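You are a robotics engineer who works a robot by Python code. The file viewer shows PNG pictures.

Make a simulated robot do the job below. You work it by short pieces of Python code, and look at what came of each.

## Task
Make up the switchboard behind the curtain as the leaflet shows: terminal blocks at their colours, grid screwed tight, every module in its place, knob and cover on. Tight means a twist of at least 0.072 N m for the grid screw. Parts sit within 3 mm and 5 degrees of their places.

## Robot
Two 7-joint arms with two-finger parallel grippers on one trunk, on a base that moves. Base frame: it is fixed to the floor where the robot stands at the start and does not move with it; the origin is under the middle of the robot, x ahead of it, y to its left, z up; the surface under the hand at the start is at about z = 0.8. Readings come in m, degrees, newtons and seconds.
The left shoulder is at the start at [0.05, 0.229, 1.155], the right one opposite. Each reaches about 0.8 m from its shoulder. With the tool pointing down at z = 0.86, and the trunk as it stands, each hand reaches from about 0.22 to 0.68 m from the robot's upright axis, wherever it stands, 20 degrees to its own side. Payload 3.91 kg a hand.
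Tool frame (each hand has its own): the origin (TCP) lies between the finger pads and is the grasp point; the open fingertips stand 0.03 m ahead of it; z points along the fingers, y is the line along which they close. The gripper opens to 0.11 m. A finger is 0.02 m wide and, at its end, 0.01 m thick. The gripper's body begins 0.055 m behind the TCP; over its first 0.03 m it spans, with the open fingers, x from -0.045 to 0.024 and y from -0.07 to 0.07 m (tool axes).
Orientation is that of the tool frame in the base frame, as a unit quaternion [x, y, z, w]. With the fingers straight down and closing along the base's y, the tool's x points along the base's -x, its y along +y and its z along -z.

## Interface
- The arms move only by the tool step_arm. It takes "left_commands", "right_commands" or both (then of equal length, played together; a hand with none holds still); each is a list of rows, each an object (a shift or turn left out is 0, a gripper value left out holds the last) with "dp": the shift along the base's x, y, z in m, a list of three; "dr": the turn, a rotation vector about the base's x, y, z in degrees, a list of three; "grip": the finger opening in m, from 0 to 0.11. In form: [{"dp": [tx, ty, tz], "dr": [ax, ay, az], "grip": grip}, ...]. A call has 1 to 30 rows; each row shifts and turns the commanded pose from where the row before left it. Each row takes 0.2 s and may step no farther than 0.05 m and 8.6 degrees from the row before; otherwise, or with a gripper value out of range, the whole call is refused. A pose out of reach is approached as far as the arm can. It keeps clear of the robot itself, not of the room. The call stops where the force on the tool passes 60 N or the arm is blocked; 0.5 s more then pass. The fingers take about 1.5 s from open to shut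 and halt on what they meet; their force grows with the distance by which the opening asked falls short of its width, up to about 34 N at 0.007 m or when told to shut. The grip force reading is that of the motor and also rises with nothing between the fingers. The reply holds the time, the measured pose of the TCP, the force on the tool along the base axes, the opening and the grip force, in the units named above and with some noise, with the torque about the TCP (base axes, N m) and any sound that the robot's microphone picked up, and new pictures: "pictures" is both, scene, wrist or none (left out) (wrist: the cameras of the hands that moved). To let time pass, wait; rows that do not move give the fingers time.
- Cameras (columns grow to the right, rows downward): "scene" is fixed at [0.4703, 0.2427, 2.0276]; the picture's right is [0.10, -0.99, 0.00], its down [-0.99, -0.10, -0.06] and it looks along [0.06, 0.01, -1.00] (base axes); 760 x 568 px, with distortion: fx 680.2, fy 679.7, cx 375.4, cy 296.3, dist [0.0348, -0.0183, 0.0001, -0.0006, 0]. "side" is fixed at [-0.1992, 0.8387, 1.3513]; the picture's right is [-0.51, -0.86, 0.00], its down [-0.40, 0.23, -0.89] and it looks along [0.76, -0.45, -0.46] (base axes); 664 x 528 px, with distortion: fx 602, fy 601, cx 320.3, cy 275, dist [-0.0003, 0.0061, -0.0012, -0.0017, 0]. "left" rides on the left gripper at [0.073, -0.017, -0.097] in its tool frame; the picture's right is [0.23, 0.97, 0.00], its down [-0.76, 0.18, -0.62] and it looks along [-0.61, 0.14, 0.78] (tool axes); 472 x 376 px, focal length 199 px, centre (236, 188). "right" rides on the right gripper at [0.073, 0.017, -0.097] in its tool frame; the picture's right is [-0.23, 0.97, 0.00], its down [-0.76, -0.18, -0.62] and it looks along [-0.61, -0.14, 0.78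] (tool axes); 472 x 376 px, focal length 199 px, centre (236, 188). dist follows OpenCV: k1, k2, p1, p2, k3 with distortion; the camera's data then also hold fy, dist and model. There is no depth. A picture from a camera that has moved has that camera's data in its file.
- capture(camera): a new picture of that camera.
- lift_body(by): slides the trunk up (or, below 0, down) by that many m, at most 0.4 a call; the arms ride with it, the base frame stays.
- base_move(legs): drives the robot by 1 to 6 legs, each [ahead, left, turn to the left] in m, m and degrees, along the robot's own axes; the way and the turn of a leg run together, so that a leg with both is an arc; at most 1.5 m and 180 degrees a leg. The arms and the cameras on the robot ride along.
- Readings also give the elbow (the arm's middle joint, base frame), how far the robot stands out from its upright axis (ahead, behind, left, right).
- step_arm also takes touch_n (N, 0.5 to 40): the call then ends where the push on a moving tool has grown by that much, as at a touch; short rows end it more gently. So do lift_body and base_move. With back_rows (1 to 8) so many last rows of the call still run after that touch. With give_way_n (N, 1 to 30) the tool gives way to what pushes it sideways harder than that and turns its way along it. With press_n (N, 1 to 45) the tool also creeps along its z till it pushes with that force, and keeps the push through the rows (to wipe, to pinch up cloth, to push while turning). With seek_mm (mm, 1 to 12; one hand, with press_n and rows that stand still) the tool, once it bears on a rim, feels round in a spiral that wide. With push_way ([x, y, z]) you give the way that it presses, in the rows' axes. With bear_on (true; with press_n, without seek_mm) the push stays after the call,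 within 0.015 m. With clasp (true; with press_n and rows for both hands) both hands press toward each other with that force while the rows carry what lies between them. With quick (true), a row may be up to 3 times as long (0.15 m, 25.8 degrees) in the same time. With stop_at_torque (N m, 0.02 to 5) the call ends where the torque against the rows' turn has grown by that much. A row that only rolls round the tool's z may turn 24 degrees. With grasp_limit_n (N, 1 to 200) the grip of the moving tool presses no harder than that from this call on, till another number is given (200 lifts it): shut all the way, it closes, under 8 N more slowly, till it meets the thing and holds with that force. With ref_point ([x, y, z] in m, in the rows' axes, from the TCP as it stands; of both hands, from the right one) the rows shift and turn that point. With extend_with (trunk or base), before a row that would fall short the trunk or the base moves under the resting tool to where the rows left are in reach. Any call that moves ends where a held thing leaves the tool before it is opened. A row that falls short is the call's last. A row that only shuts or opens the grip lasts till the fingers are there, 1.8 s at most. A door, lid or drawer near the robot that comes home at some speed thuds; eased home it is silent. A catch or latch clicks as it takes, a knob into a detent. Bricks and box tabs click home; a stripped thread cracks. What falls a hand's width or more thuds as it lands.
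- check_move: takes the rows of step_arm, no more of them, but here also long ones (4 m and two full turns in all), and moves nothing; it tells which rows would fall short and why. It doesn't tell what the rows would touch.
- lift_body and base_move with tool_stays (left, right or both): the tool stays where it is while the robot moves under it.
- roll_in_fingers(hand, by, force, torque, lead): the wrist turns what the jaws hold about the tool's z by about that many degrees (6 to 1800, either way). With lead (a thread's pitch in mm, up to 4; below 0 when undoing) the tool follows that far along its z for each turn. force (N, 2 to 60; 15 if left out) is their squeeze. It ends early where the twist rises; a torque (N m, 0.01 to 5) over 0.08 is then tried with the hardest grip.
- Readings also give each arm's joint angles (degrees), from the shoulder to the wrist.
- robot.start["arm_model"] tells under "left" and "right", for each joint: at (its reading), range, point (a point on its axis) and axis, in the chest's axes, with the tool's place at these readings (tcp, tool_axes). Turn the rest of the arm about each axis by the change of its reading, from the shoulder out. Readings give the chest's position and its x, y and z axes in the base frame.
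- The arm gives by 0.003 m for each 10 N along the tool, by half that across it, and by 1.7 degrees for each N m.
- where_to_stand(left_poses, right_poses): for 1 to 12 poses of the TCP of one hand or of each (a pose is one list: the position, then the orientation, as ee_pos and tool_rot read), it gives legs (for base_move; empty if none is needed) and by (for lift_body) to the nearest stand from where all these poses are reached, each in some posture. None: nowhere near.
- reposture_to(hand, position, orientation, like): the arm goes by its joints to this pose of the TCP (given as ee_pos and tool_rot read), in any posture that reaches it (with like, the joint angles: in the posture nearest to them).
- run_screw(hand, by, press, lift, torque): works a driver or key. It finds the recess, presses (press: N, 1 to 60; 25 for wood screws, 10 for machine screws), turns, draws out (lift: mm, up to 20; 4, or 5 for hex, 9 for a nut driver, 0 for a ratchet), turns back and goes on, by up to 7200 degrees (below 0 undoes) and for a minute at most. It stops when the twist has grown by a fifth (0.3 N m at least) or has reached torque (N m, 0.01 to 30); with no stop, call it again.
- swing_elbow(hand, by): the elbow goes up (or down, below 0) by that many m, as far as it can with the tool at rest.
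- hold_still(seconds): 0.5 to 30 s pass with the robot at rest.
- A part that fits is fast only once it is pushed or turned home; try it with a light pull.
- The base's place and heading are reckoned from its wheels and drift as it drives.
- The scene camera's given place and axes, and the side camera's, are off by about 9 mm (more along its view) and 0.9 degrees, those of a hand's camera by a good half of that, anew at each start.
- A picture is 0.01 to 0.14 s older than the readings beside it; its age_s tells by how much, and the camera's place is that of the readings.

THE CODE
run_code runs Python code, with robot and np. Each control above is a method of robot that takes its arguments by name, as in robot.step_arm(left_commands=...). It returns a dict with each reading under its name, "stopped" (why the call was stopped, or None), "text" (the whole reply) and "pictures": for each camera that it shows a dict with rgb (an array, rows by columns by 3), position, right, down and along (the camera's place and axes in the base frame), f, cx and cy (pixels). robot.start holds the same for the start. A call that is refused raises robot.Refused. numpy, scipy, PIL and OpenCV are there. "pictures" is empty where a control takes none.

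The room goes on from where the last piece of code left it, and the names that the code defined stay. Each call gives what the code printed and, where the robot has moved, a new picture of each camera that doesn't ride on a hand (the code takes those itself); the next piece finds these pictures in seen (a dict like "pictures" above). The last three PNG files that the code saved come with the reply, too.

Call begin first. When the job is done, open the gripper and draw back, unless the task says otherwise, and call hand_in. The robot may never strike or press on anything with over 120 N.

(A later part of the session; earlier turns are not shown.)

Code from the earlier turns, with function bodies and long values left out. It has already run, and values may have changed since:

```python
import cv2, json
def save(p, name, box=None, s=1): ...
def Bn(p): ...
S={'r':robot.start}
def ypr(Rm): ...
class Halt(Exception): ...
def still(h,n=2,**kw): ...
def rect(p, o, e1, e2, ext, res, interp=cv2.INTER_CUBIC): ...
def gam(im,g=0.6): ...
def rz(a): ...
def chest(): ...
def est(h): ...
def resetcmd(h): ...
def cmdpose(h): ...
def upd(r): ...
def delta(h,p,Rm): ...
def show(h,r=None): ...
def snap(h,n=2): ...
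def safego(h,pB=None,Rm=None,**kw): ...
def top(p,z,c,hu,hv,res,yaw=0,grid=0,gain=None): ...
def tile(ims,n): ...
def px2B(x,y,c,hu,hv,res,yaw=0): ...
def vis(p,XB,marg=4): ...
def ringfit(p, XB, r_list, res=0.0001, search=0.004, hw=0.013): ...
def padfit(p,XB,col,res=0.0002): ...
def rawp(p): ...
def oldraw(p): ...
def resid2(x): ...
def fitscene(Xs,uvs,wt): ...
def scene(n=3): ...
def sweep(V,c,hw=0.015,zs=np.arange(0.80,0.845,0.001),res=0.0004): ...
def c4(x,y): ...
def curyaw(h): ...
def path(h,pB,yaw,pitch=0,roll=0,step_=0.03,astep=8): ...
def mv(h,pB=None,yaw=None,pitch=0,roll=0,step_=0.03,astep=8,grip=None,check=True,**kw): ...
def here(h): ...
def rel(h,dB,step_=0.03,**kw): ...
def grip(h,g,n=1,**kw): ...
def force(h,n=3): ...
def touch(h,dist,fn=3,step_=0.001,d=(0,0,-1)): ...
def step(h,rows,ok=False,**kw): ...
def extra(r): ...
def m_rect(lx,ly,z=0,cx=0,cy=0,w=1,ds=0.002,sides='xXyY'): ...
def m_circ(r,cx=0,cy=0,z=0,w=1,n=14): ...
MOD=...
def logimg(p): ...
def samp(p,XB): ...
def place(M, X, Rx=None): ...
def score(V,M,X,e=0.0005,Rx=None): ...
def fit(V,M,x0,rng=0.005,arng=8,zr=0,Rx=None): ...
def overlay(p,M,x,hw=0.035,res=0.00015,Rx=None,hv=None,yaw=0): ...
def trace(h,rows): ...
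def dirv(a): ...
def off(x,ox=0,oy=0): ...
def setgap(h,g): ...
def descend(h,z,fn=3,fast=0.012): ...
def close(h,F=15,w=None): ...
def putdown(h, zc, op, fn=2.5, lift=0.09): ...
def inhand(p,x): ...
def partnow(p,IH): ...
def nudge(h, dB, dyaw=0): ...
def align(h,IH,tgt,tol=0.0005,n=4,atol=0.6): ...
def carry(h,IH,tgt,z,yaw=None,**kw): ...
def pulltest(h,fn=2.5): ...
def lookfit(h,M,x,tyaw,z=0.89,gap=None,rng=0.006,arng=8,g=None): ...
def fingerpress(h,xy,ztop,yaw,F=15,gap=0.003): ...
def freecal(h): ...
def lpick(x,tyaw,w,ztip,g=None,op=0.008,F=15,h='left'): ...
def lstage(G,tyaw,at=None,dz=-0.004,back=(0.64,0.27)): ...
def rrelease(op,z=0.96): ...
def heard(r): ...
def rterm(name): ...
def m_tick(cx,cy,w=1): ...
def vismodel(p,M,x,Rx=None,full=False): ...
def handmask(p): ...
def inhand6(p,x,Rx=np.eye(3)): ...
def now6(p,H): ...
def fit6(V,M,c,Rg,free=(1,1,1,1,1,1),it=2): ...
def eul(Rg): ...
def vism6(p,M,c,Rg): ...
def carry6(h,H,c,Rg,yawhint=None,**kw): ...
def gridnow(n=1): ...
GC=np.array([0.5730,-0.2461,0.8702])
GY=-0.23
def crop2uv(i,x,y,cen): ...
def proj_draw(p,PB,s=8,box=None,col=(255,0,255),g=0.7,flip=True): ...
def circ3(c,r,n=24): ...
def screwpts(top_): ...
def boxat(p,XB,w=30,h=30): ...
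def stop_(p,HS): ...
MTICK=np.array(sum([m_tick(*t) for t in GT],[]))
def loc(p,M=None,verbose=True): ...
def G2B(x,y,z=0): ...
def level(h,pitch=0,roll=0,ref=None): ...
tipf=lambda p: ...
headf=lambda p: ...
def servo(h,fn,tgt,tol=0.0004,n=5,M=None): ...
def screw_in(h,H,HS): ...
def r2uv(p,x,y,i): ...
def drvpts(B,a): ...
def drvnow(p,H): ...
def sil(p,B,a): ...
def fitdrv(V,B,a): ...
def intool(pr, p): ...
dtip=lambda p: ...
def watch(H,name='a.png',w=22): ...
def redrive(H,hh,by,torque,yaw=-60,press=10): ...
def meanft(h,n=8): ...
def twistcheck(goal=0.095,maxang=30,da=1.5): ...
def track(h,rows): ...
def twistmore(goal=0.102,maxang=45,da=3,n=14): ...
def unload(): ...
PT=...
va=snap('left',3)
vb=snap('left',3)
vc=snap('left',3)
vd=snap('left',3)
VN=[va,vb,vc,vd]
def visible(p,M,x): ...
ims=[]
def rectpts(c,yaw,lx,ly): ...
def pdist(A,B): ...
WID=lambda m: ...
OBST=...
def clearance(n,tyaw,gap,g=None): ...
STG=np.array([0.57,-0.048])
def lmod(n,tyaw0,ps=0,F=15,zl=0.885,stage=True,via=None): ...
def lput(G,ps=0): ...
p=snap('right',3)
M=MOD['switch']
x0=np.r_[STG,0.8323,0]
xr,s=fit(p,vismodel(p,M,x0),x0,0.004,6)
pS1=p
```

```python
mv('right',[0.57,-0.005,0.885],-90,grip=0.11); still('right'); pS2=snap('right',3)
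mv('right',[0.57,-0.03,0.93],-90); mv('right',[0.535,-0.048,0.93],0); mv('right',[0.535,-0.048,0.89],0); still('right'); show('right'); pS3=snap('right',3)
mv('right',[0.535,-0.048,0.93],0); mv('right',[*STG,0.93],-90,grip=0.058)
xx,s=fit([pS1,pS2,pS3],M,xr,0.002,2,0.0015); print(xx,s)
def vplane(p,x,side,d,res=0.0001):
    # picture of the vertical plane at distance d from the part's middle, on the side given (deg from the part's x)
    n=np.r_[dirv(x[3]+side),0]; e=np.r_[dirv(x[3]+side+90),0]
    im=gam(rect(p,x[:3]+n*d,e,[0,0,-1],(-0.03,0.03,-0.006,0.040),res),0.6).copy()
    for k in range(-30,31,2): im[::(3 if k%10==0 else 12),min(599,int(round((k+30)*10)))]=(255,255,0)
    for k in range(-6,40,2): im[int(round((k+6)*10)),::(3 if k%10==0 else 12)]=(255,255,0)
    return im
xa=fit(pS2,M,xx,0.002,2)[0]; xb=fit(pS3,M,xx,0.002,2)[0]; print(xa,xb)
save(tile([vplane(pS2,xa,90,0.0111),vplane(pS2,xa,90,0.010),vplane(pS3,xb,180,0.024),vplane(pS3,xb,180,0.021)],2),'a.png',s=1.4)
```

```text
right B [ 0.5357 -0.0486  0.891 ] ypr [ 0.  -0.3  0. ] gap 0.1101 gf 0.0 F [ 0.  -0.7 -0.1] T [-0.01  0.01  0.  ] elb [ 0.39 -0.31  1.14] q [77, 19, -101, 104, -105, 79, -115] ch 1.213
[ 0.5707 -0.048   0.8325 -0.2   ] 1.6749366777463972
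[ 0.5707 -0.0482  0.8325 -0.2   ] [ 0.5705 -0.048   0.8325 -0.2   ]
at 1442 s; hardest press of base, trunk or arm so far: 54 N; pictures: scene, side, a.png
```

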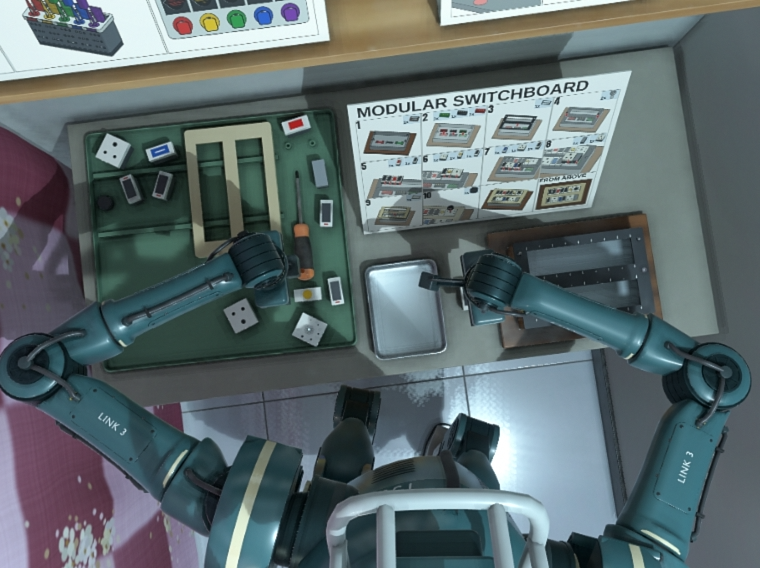

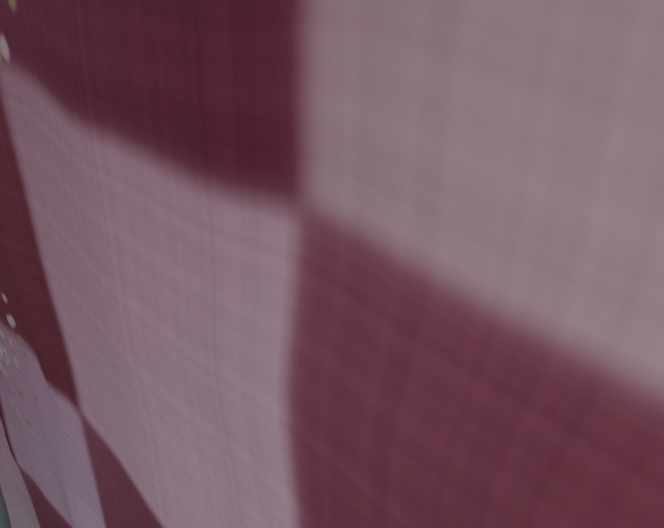

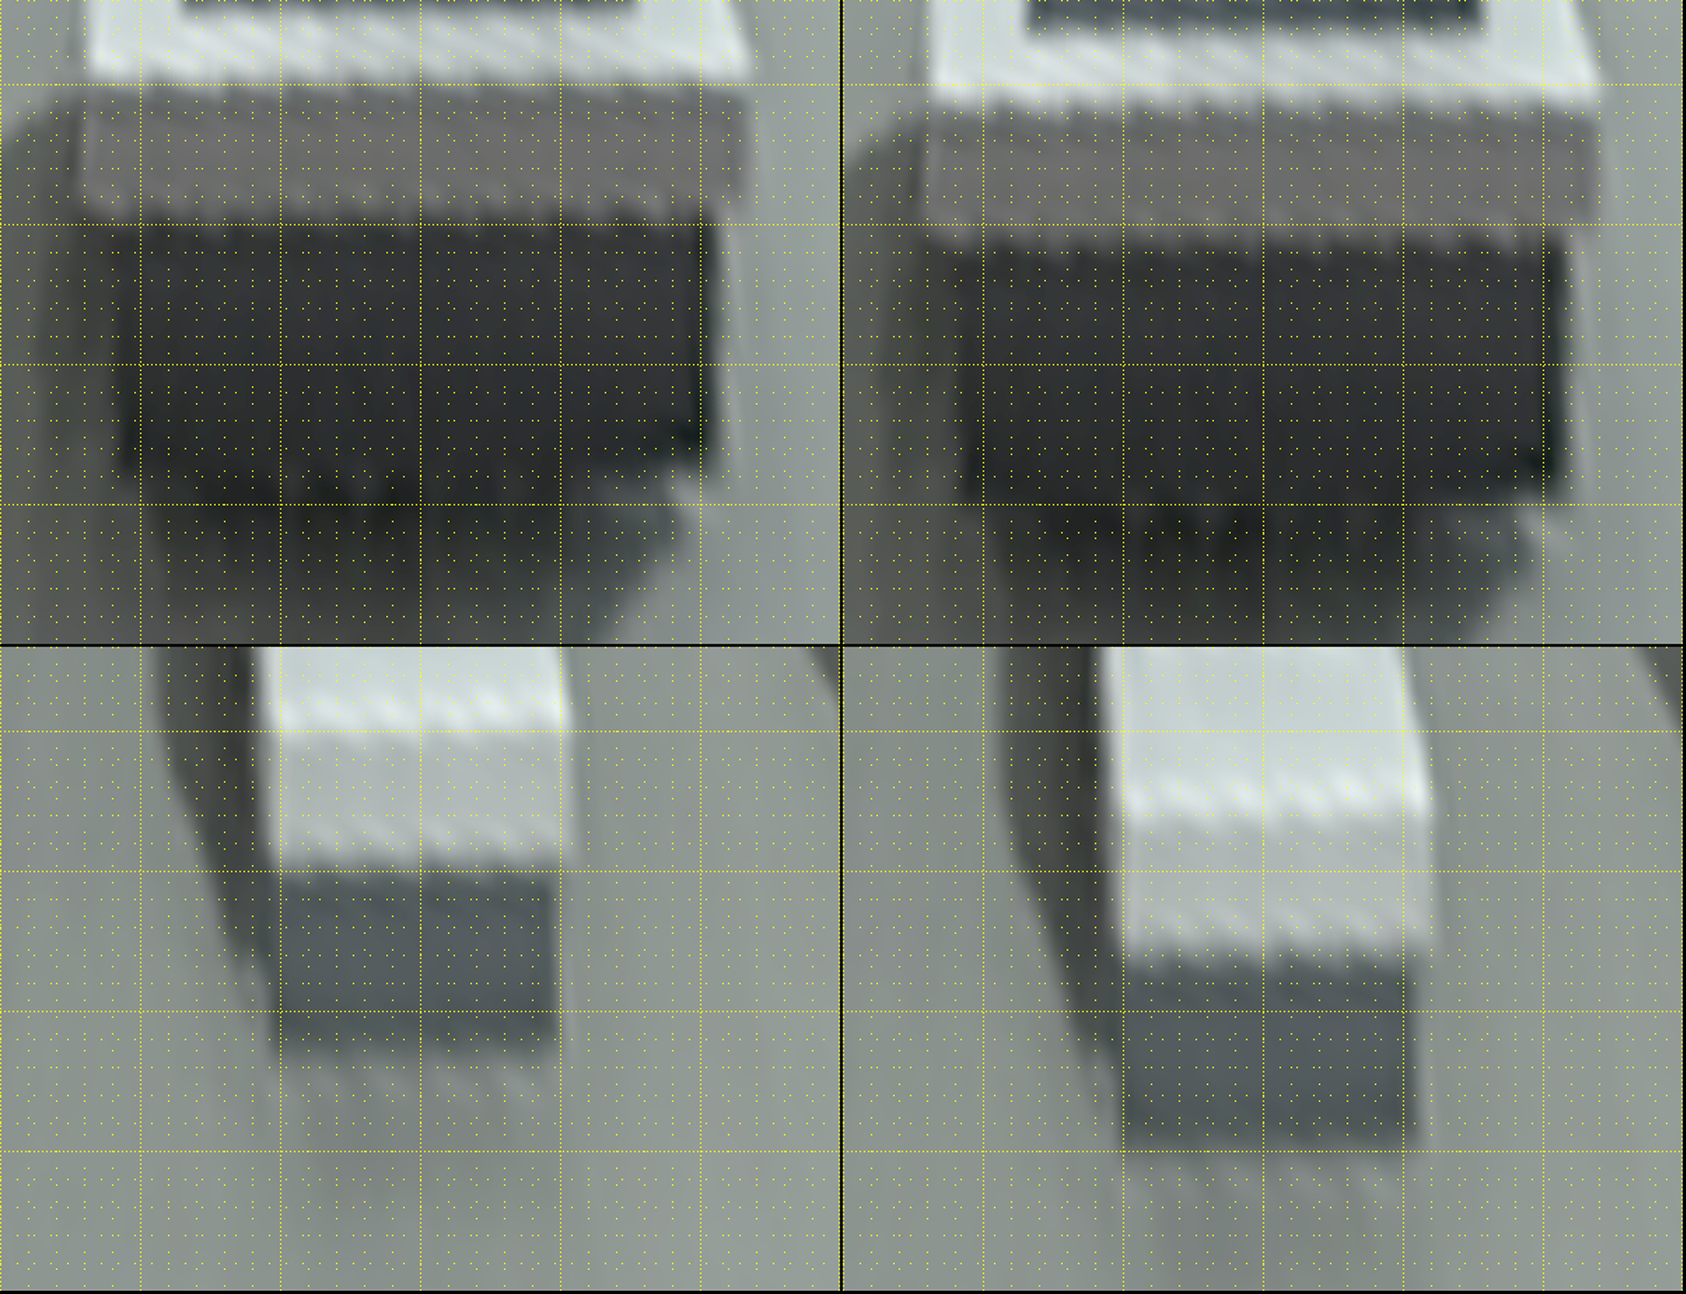

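```python
print(np.unique(np.round(np.abs(MTICK[:,0]),4)),len(MTICK))
INST=[]   # (model,row sign,y centre)
HT=0.0095; ZB=0.8324
def slot(row,i,w=1): return (0.036*row, 0.07875-0.0225*(i-1)-0.01125*(w-1))
def boxes(p=None,IH=None,m=None):
    o=[(G2B(0.036*r,y,0.0),0.0245,WID(k)/2+0.0005,0,HT+0.002,GY) for k,r,y in INST]
    if IH is not None:
        x=partnow(p,IH); o.append((x[:3],0.0255,WID(m)/2+0.0015,-0.033,0.002,x[3]))
    return o
def unhidden(p,P,bx):
    c=Bn(p['position']); ok=np.ones(len(P),bool)
    for C,a,b,z0,z1,yw in bx:
        Rz=rz(yw); o=(c-C)@Rz; d=(P-c)@Rz; d=np.where(np.abs(d)<1e-9,1e-9,d); lo=(np.array([-a,-b,z0])-o)/d; hi=(np.array([a,b,z1])-o)/d
        t0=np.minimum(lo,hi).max(1); t1=np.maximum(lo,hi).min(1); ok&=~((t0<t1)&(t0<0.995))
    return ok
def loc2(p,IH=None,m=None,verbose=False):
    x0=np.r_[GC,GY]; M=MTICK[unhidden(p,place(MTICK,x0)[0],boxes(p,IH,m))]
    q=loc(p,M,verbose); return q
def rgrab(m,ps=0,F=30,depth=0.0075):
    M=MOD[m]; ty=ps-90; ty=ty+360*np.round((-140-ty)/360)
    mv('right',[*STG,0.94],ty,grip=0.058,step_=0.025); mv('right',[*STG,0.885],ty,step_=0.02); setgap('right',0.058); still('right')
    p=snap('right',2); x0=np.r_[STG,ZB,ps]; xr,s=fit(p,vismodel(p,M,x0),x0,0.004,6); print('staged',np.round(xr,4),round(s,2)); S['imr']=overlay(p,M,xr,0.04,0.00018)
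    if s<1.15: save(S['imr'],'a.png'); raise Halt('poor fit')
    ty+=xr[3]-ps; mv('right',[xr[0],xr[1],0.874],ty,step_=0.01)
    descend('right',ZB-depth+0.03); close('right',F,0.048)
    p=snap('right',3); x,s=fit(p,vismodel(p,M,xr),xr,0.002,2); IH=inhand(p,x); print('in hand',np.round(IH[0]*1e3,2),round(IH[1],2),round(s,2)); S['imh']=overlay(p,M,x,0.04,0.00018)
    rel('right',[0,0,0.02],0.005); rel('right',[0,0,0.955-here('right')[2]],0.02)
    S['IH']=IH; S['m']=m; return IH
def bottom(p,IH): return np.r_[Bn(p['tcp']+p['Rt']@(IH[0]+[0,0,0.028])),partnow(p,IH)[3]]
def mserv(IH,m,T,tol=0.0004,n=4,atol=0.5):
    for i in range(n+1):
        p=loc2(snap('right',2),IH,m); t=bottom(p,IH); e=T[:2]-t[:2]; ea=(GY-t[3]+90)%180-90
        print(' servo err mm',np.round(e*1e3,2),'deg',round(ea,2),'top over seat',round((partnow(p,IH)[2]-GC[2]-HT)*1e3,1),'tilt',np.round(ypr(p['Rt'])[1:],2))
        if (np.linalg.norm(e)<tol and abs(ea)<atol) or i==n: return p
        k=np.linalg.norm(e); nudge('right',e*max(0.5,(k-0.0005)/k),ea*0.8 if abs(ea)>atol*0.7 else 0)
def rover(IH,m,sl,dy=0):
    T=G2B(sl[0],sl[1]+dy); S['T']=T; S['sl']=sl
    carry('right',IH,[T[0],T[1],GY],0.955,yaw=-90,step_=0.025); zt=GC[2]+0.0324+IH[0][2]
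    rel('right',[0,0,zt+0.016-here('right')[2]],0.01); rel('right',[0,0,-0.012],0.004,touch_n=3); still('right')
    return mserv(IH,m,T)
IH=rgrab('switch'); p=rover(IH,'switch',slot(1,1),-0.0001)
save(tile([S['imr'],S['imh']],2),'a.png'); save(proj_draw(p,np.vstack([place(MOD['switch'],partnow(p,IH))[0],place(MTICK,np.r_[GC,GY])[0]]),7,(110,40,370,230)),'b.png')
```

```text
[0.0063 0.0074 0.011  0.0121 0.0599 0.061  0.0646 0.0657] 216
staged [ 0.571  -0.0478  0.8324 -0.2   ] 1.62
closed gap 0.0468 gf 30.1 F [-0.  -0.1  0.3]
in hand [-0.55  0.01 23.3 ] 91.3 1.45
 servo err mm [-0.02  0.53] deg -0.18 top over seat 27.1 tilt [0.15 0.01]
 servo err mm [-0.09  0.68] deg -0.19 top over seat 26.5 tilt [ 0.08 -0.02]
 servo err mm [-0.17  0.58] deg -0.19 top over seat 27.4 tilt [ 0.08 -0.06]
 servo err mm [-0.25 -0.37] deg -0.14 top over seat 26.9 tilt [ 0.09 -0.03]
 servo err mm [ 0.36 -0.51] deg -0.18 top over seat 26.8 tilt [ 0.1  -0.01]
at 1459 s; hardest press of base, trunk or arm so far: 54 N; pictures: scene, side, a.png, b.png
```

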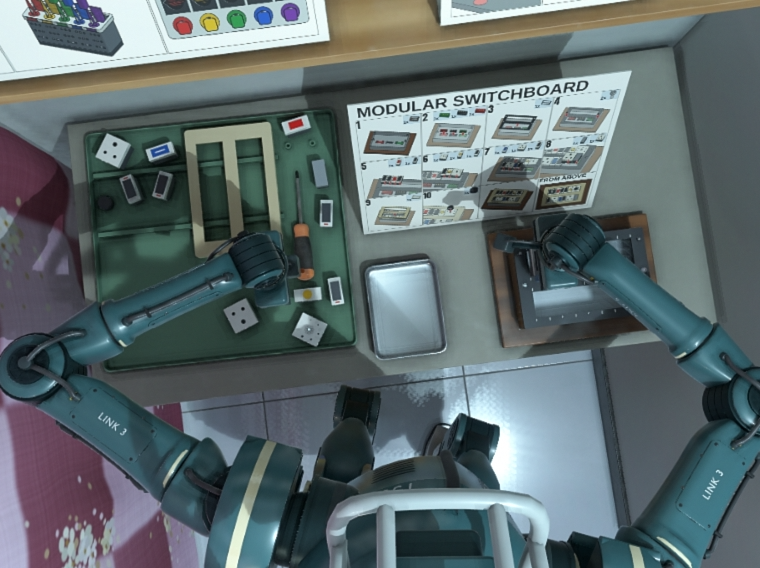

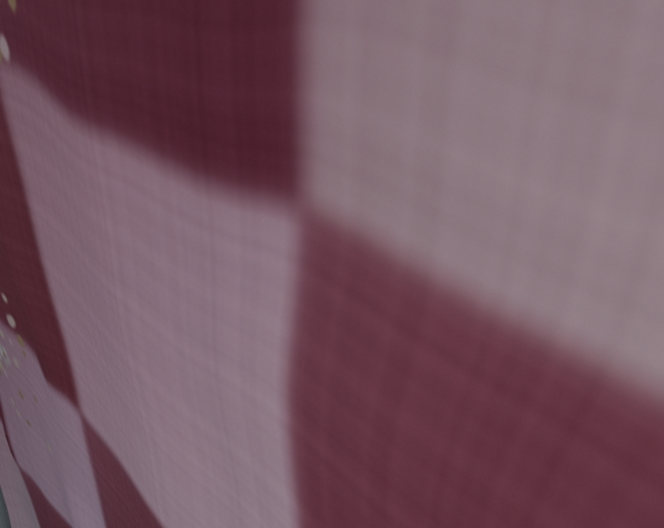

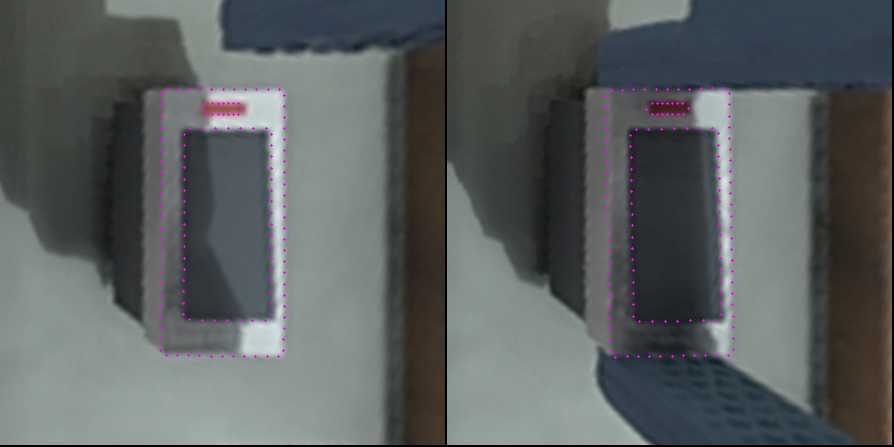

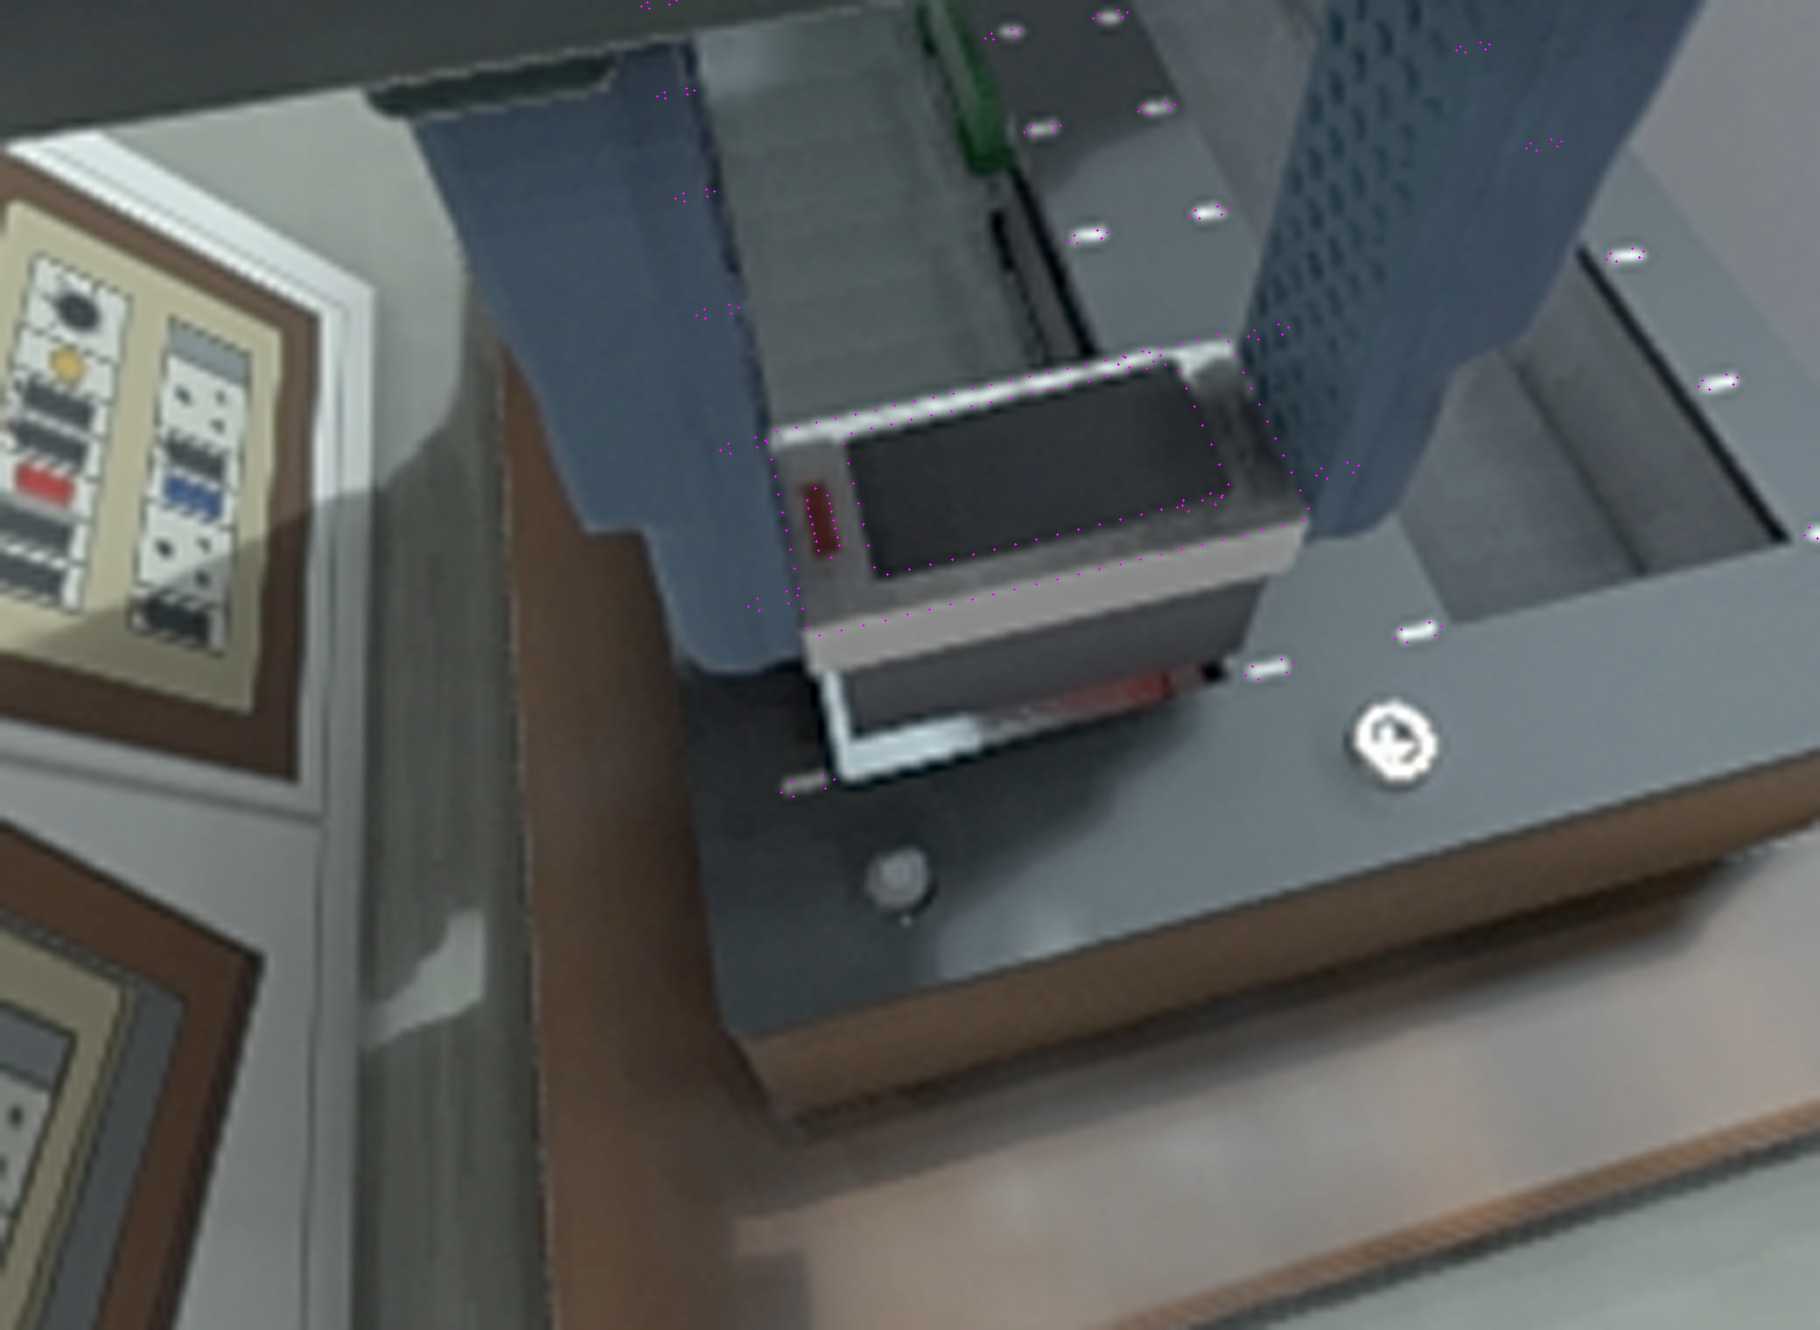

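```python
p=loc2(snap('right',4),IH,'switch'); x0=partnow(p,IH)
M=MOD['switch']; Mo=np.array(m_rect(0.048,0.0222,sides='y')+m_rect(0.048,0.0222,z=-0.0094,sides='Y'))
for nm,MM in (('all',M),('outer',Mo),('both',np.vstack([M,Mo]))):
    x,s=fit(p,MM,x0,0.001,2); print(nm,np.round(inhand(p,x)[0]*1e3,2),round(inhand(p,x)[1],2),round(s,2))
save(top(p,x0[2],x0,0.032,0.02,0.00006,yaw=ypr(p['Rt'])[0]+90,grid=0.004,gain=0.6),'a.png')
```

```text
all [-0.75 -0.09 23.3 ] 90.5 1.62
outer [-0.54  0.51 23.3 ] 90.3 2.12
both [-0.65  0.01 23.3 ] 90.5 1.77
at 1459 s; hardest press of base, trunk or arm so far: 54 N; pictures: a.png
```

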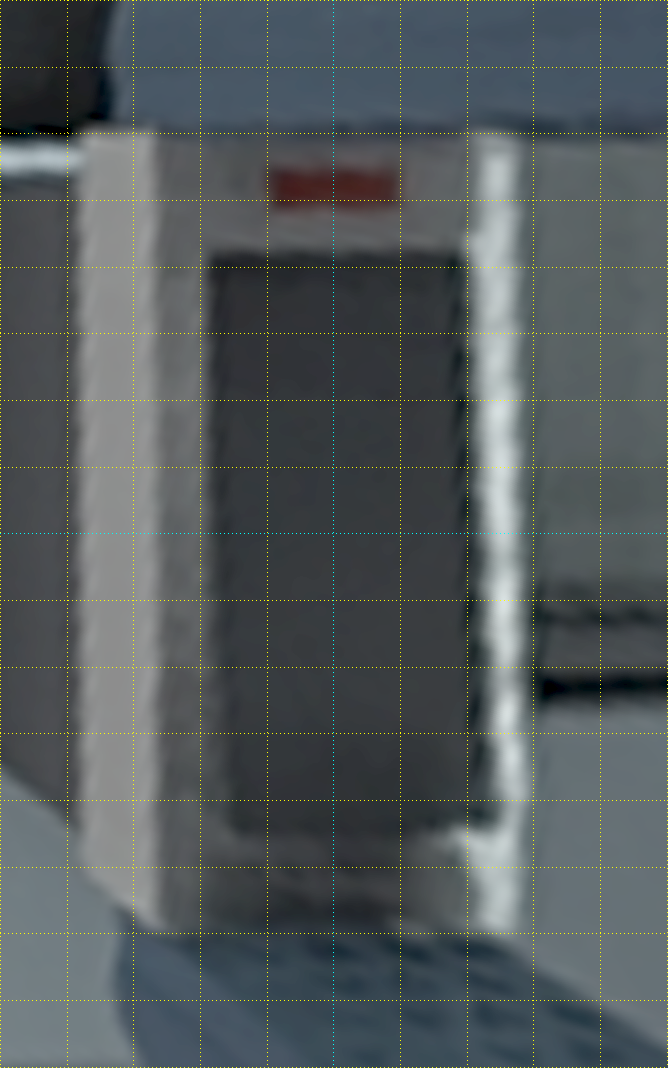

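```python
HT=0.010
def MIH(m): return np.array(m_rect(0.048,WID(m),sides='yY',ds=0.001)+m_rect(0.046,WID(m),z=-0.010,sides='Y',ds=0.001,w=0.7))
def refitIH(p,IH,m):
    x0=partnow(p,IH); x0[3]=ypr(p['Rt'])[0]+90.1; e=dirv(x0[3]+90); ds=np.arange(-0.0025,0.00251,0.00005)
    X=np.tile(x0,(len(ds),1)); X[:,:2]+=ds[:,None]*e; sc=score([p],MIH(m),X,0.0004); x=X[sc.argmax()]
    a=inhand(p,x)[0]; a[1]=0; print(' in hand',np.round(a*1e3,2),'s',round(sc.max(),2)); return (a,90.1)
IH=refitIH(p,IH,'switch'); S['IH']=IH
def over(p,IH): return (partnow(p,IH)[2]-GC[2]-HT)*1e3
def state(IH,m,tag=''):
    p=loc2(snap('right',2),IH,m); x=partnow(p,IH); print(tag,'err mm',np.round((S['T'][:2]-x[:2])*1e3,2),'over seat',round(over(p,IH),1),'F',np.round(force('right'),1),'heard',heard(S['r'])); return p
p=mserv(IH,'switch',S['T'],tol=0.0005,n=3)
st=touch('right',0.024,2.5,0.0008); hs=heard(S['r']); print(st,hs); p=state(IH,'switch','touch')
save(proj_draw(p,np.vstack([place(MOD['switch'],partnow(p,IH))[0],place(MTICK,np.r_[GC,GY])[0]]),6,(110,40,370,230)),'b.png')
```

```text
in hand [-0.8  0.  23.3] s 1.96
 servo err mm [ 0.45 -0.24] deg 1.02 top over seat 26.3 tilt [ 0.1  -0.01]
 servo err mm [ 0.22 -0.09] deg 0.53 top over seat 26.4 tilt [ 0.08 -0.05]
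 servo err mm [-0.04 -0.07] deg 0.02 top over seat 26.4 tilt [ 0.09 -0.07]
   >> stopped in row 18 (right hand): touch
stopped in row 18 (right hand): the force on the tool changed by as much as was asked; the commanded pose now lies on the row's line, as far along as the tool got []
touch err mm [-0.17  0.19] over seat 14.2 F [ 0.2  0.5 -0.4] heard []
at 1466 s; hardest press of base, trunk or arm so far: 54 N; pictures: scene, side, b.png
```

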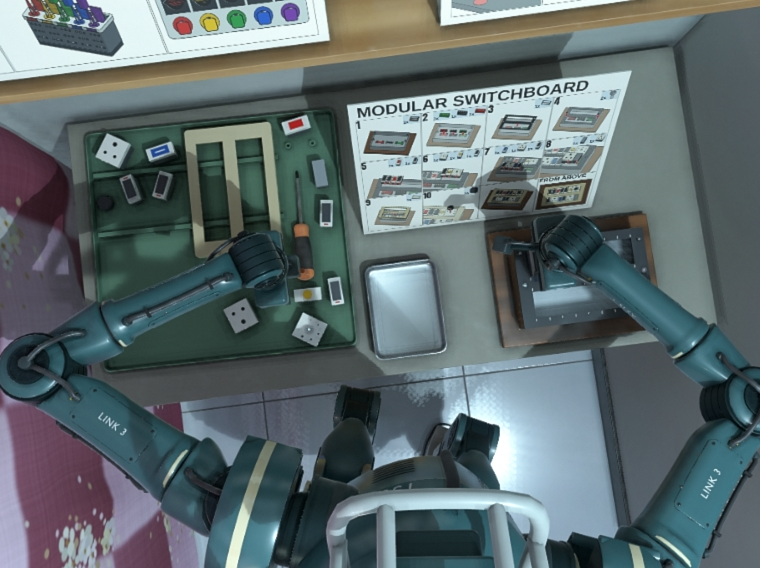

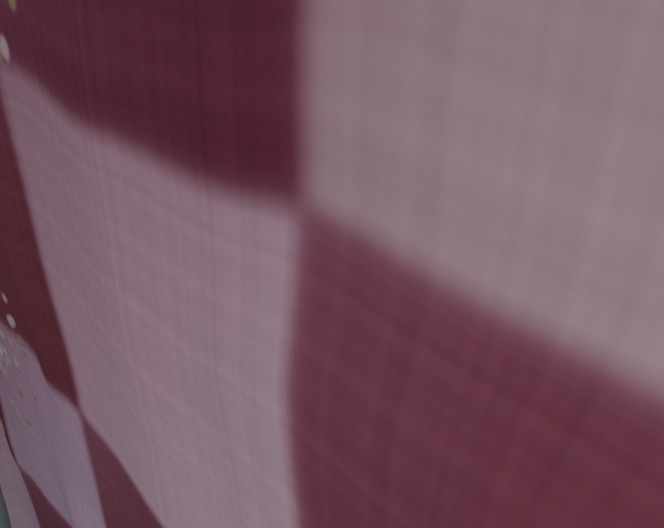

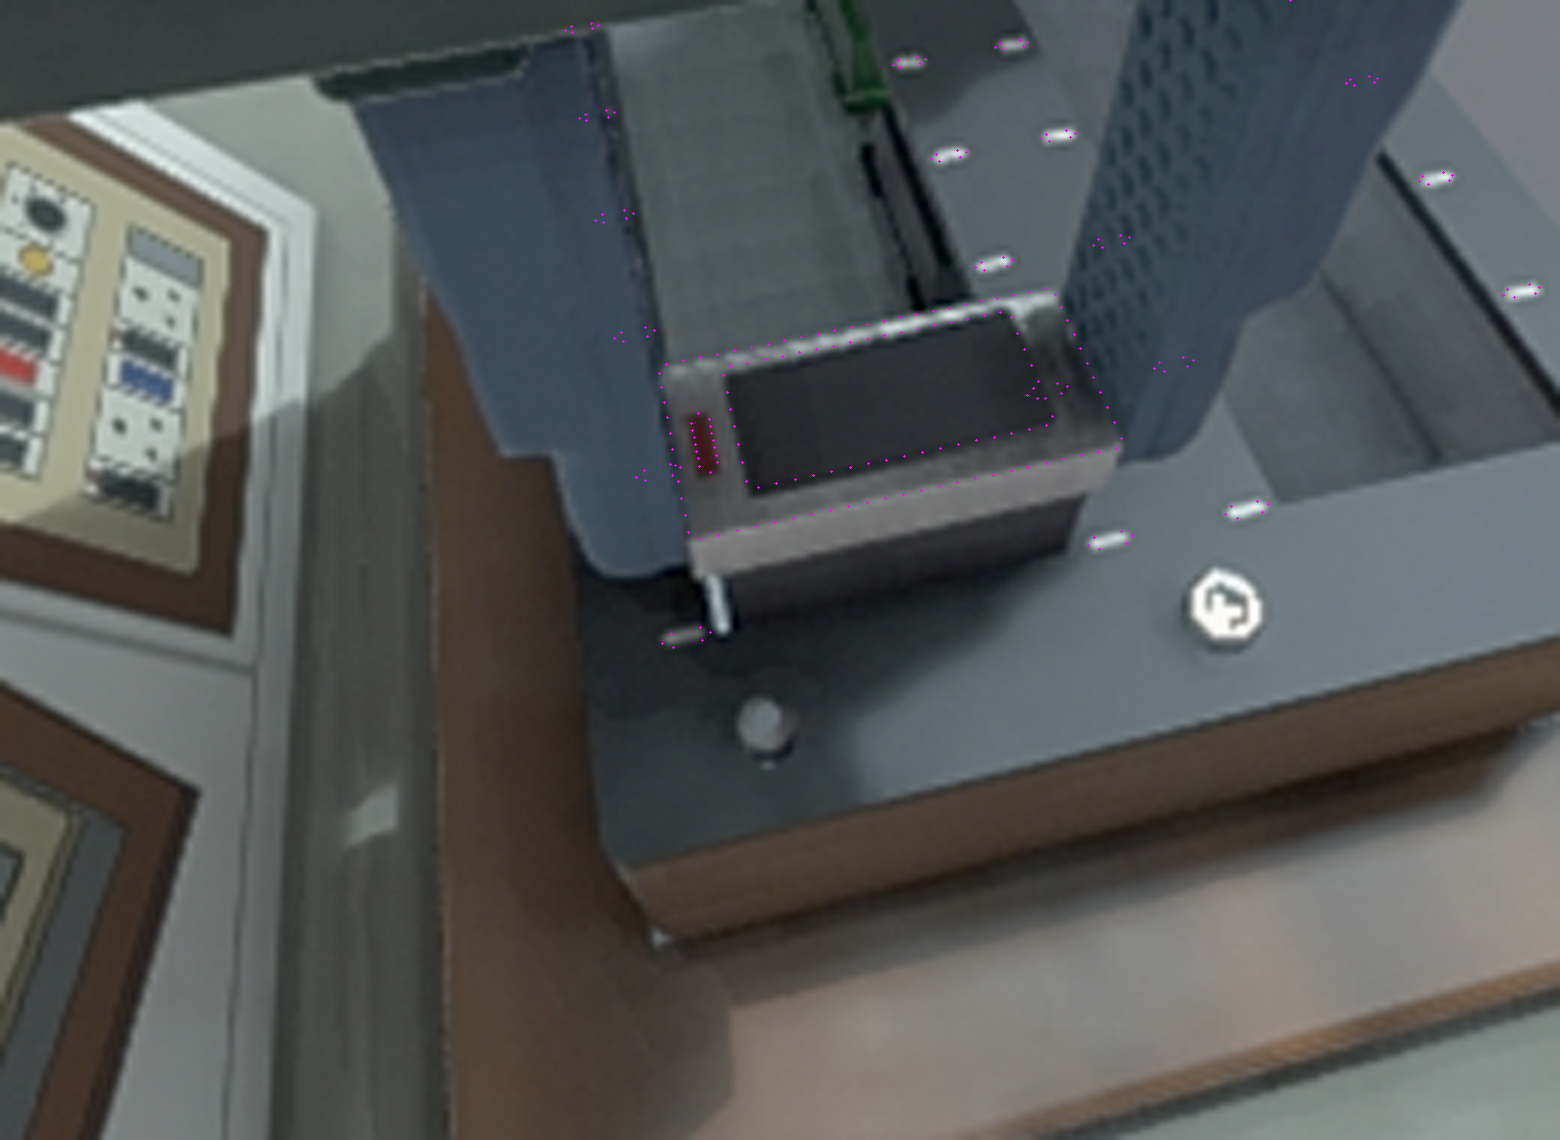

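```python
st=touch('right',0.018,3.5,0.0007); hs=heard(S['r']); print(hs, np.round(Bn(S['r']['right_contact_force']),1)); p=state(IH,'switch','touch')
save(proj_draw(p,np.vstack([place(MOD['switch'],partnow(p,IH))[0],place(MTICK,np.r_[GC,GY])[0]]),6,(110,40,370,230)),'b.png')
```

```text
>> stopped in row 5 (right hand): touch
[] [ 0.6 -0.5  0. ]
touch err mm [-0.1   0.21] over seat 14.0 F [ 0.8 -1.1 -0. ] heard []
at 1468 s; hardest press of base, trunk or arm so far: 54 N; pictures: scene, side, b.png
```

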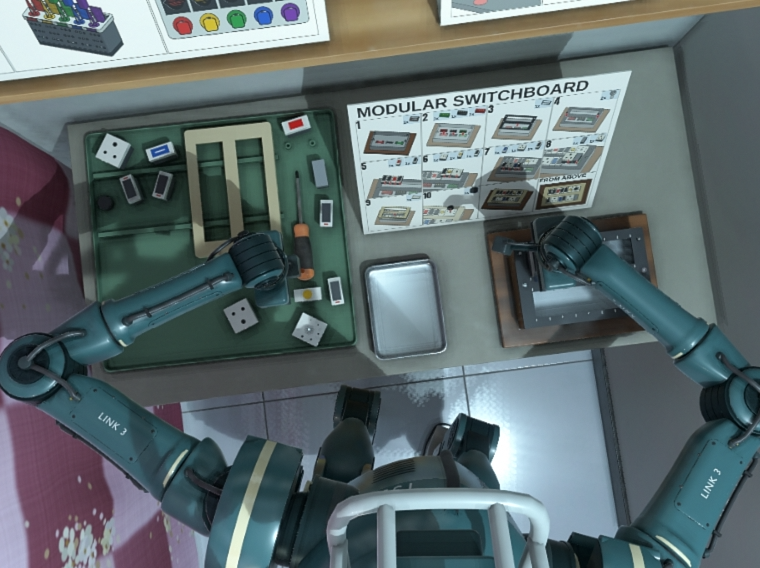

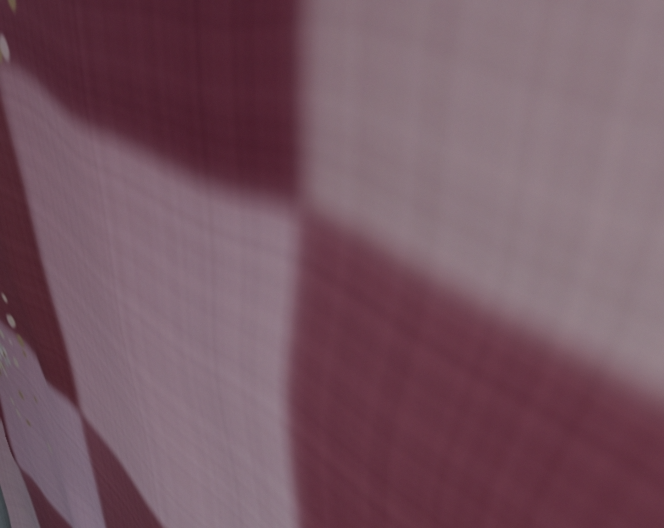

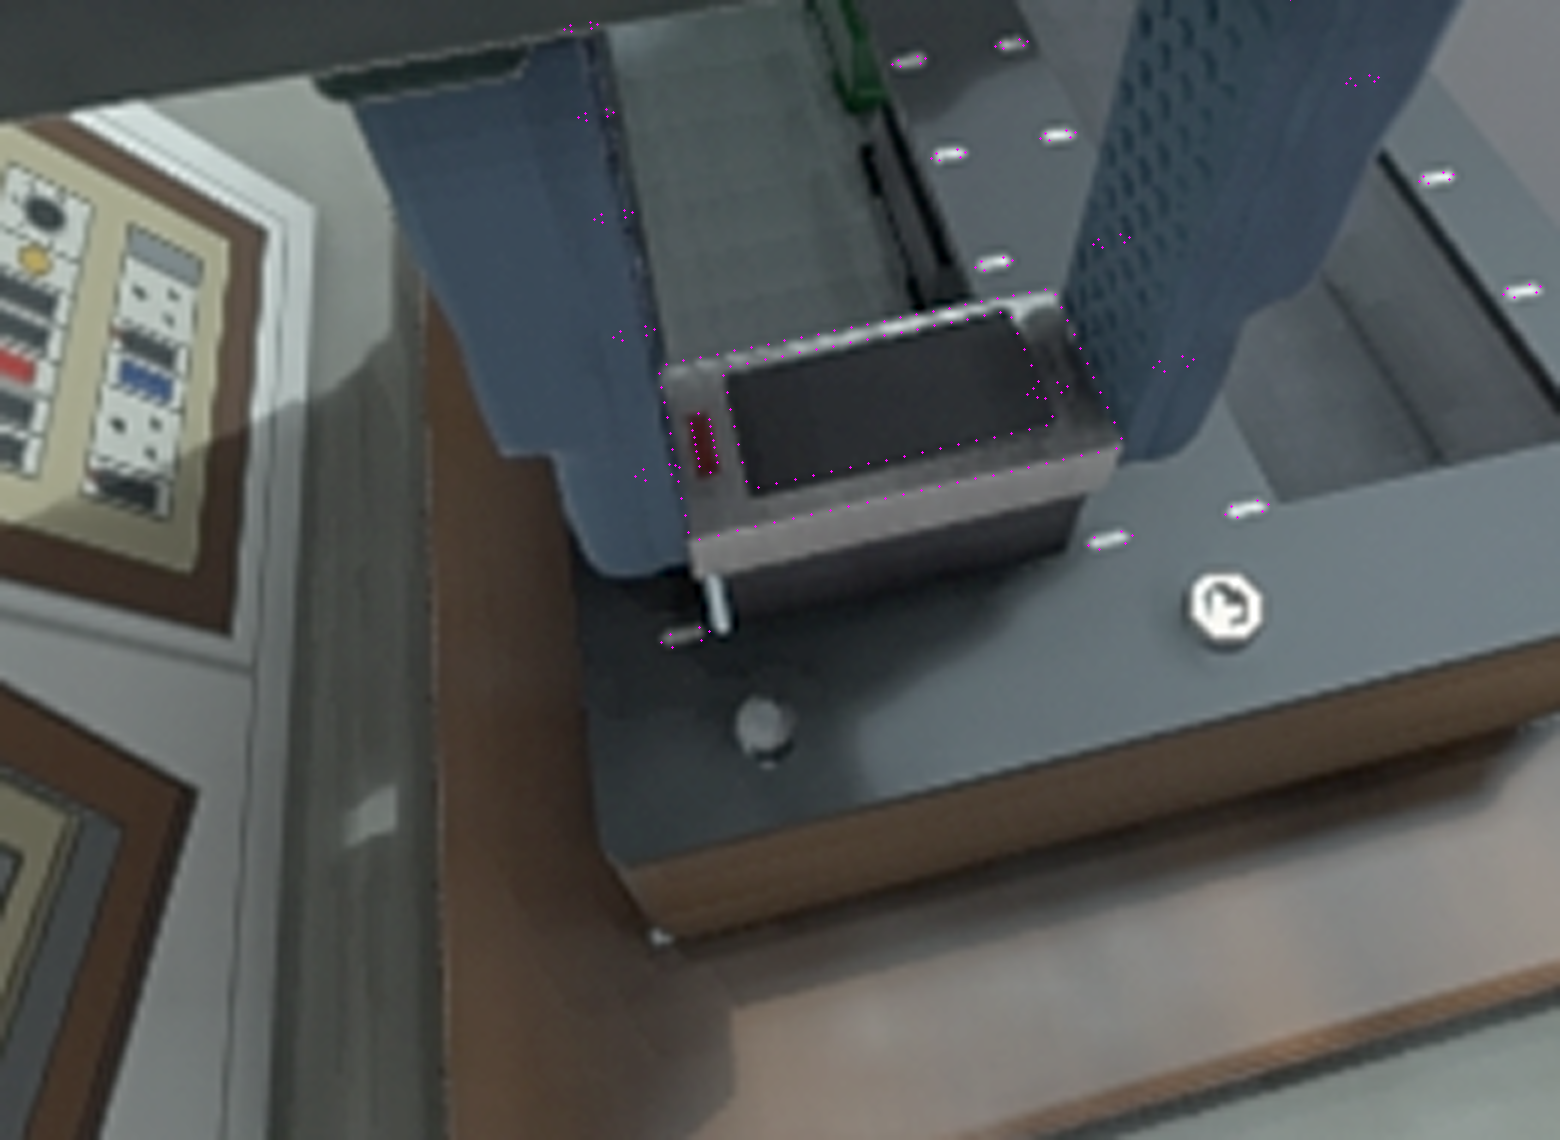

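```python
F0,T0=meanft('right',10); rel('right',[0,0,-0.0018],0.0006); F1,T1=meanft('right',14); dF=F1-F0; dT=T1-T0
print('F',np.round(dF,2),'T',np.round(dT,3)); print('contact u,v mm (at 45 mm below TCP):',np.round([(-dT[1]-0.045*dF[0])/dF[2]*1e3,(dT[0]-0.045*dF[1])/dF[2]*1e3],1))
p=state(IH,'switch','pressed'); rel('right',[0,0,0.0018],0.0009)
x=partnow(p,IH); save(tile([vplane(p,x,90,0.0111),vplane(p,x,90,0.0104)],2),'a.png',s=1.4)
mv('left',[0.609,0.10,0.96],-90,45,grip=0.11); mv('left',[0.609,0.02,0.95],-90,60); still('left'); show('left'); pl=snap('left',3)
save(proj_draw(pl,place(MOD['switch'],x)[0],14,boxat(pl,x[:3]-[0,0,0.01],60,40)),'b.png')
```

```text
F [-1.66  0.21  3.52] T [-0.002  0.099  0.016]
contact u,v mm (at 45 mm below TCP): [-7.  -3.2]
pressed err mm [-0.18 -0.11] over seat 13.8 F [-0.3 -1.8  3.7] heard []
left B [0.6104 0.0193 0.9481] ypr [-90.1  59.9  -0.1] gap 0.1096 gf 0.1 F [ 0.6  0.1 -0.2] T [-0.06  0.05 -0.01] elb [0.56 0.48 1.1 ] q [51, 56, -79, 118, 74, -22, -15] ch 1.2134
at 1481 s; hardest press of base, trunk or arm so far: 54 N; pictures: scene, side, a.png, b.png
```

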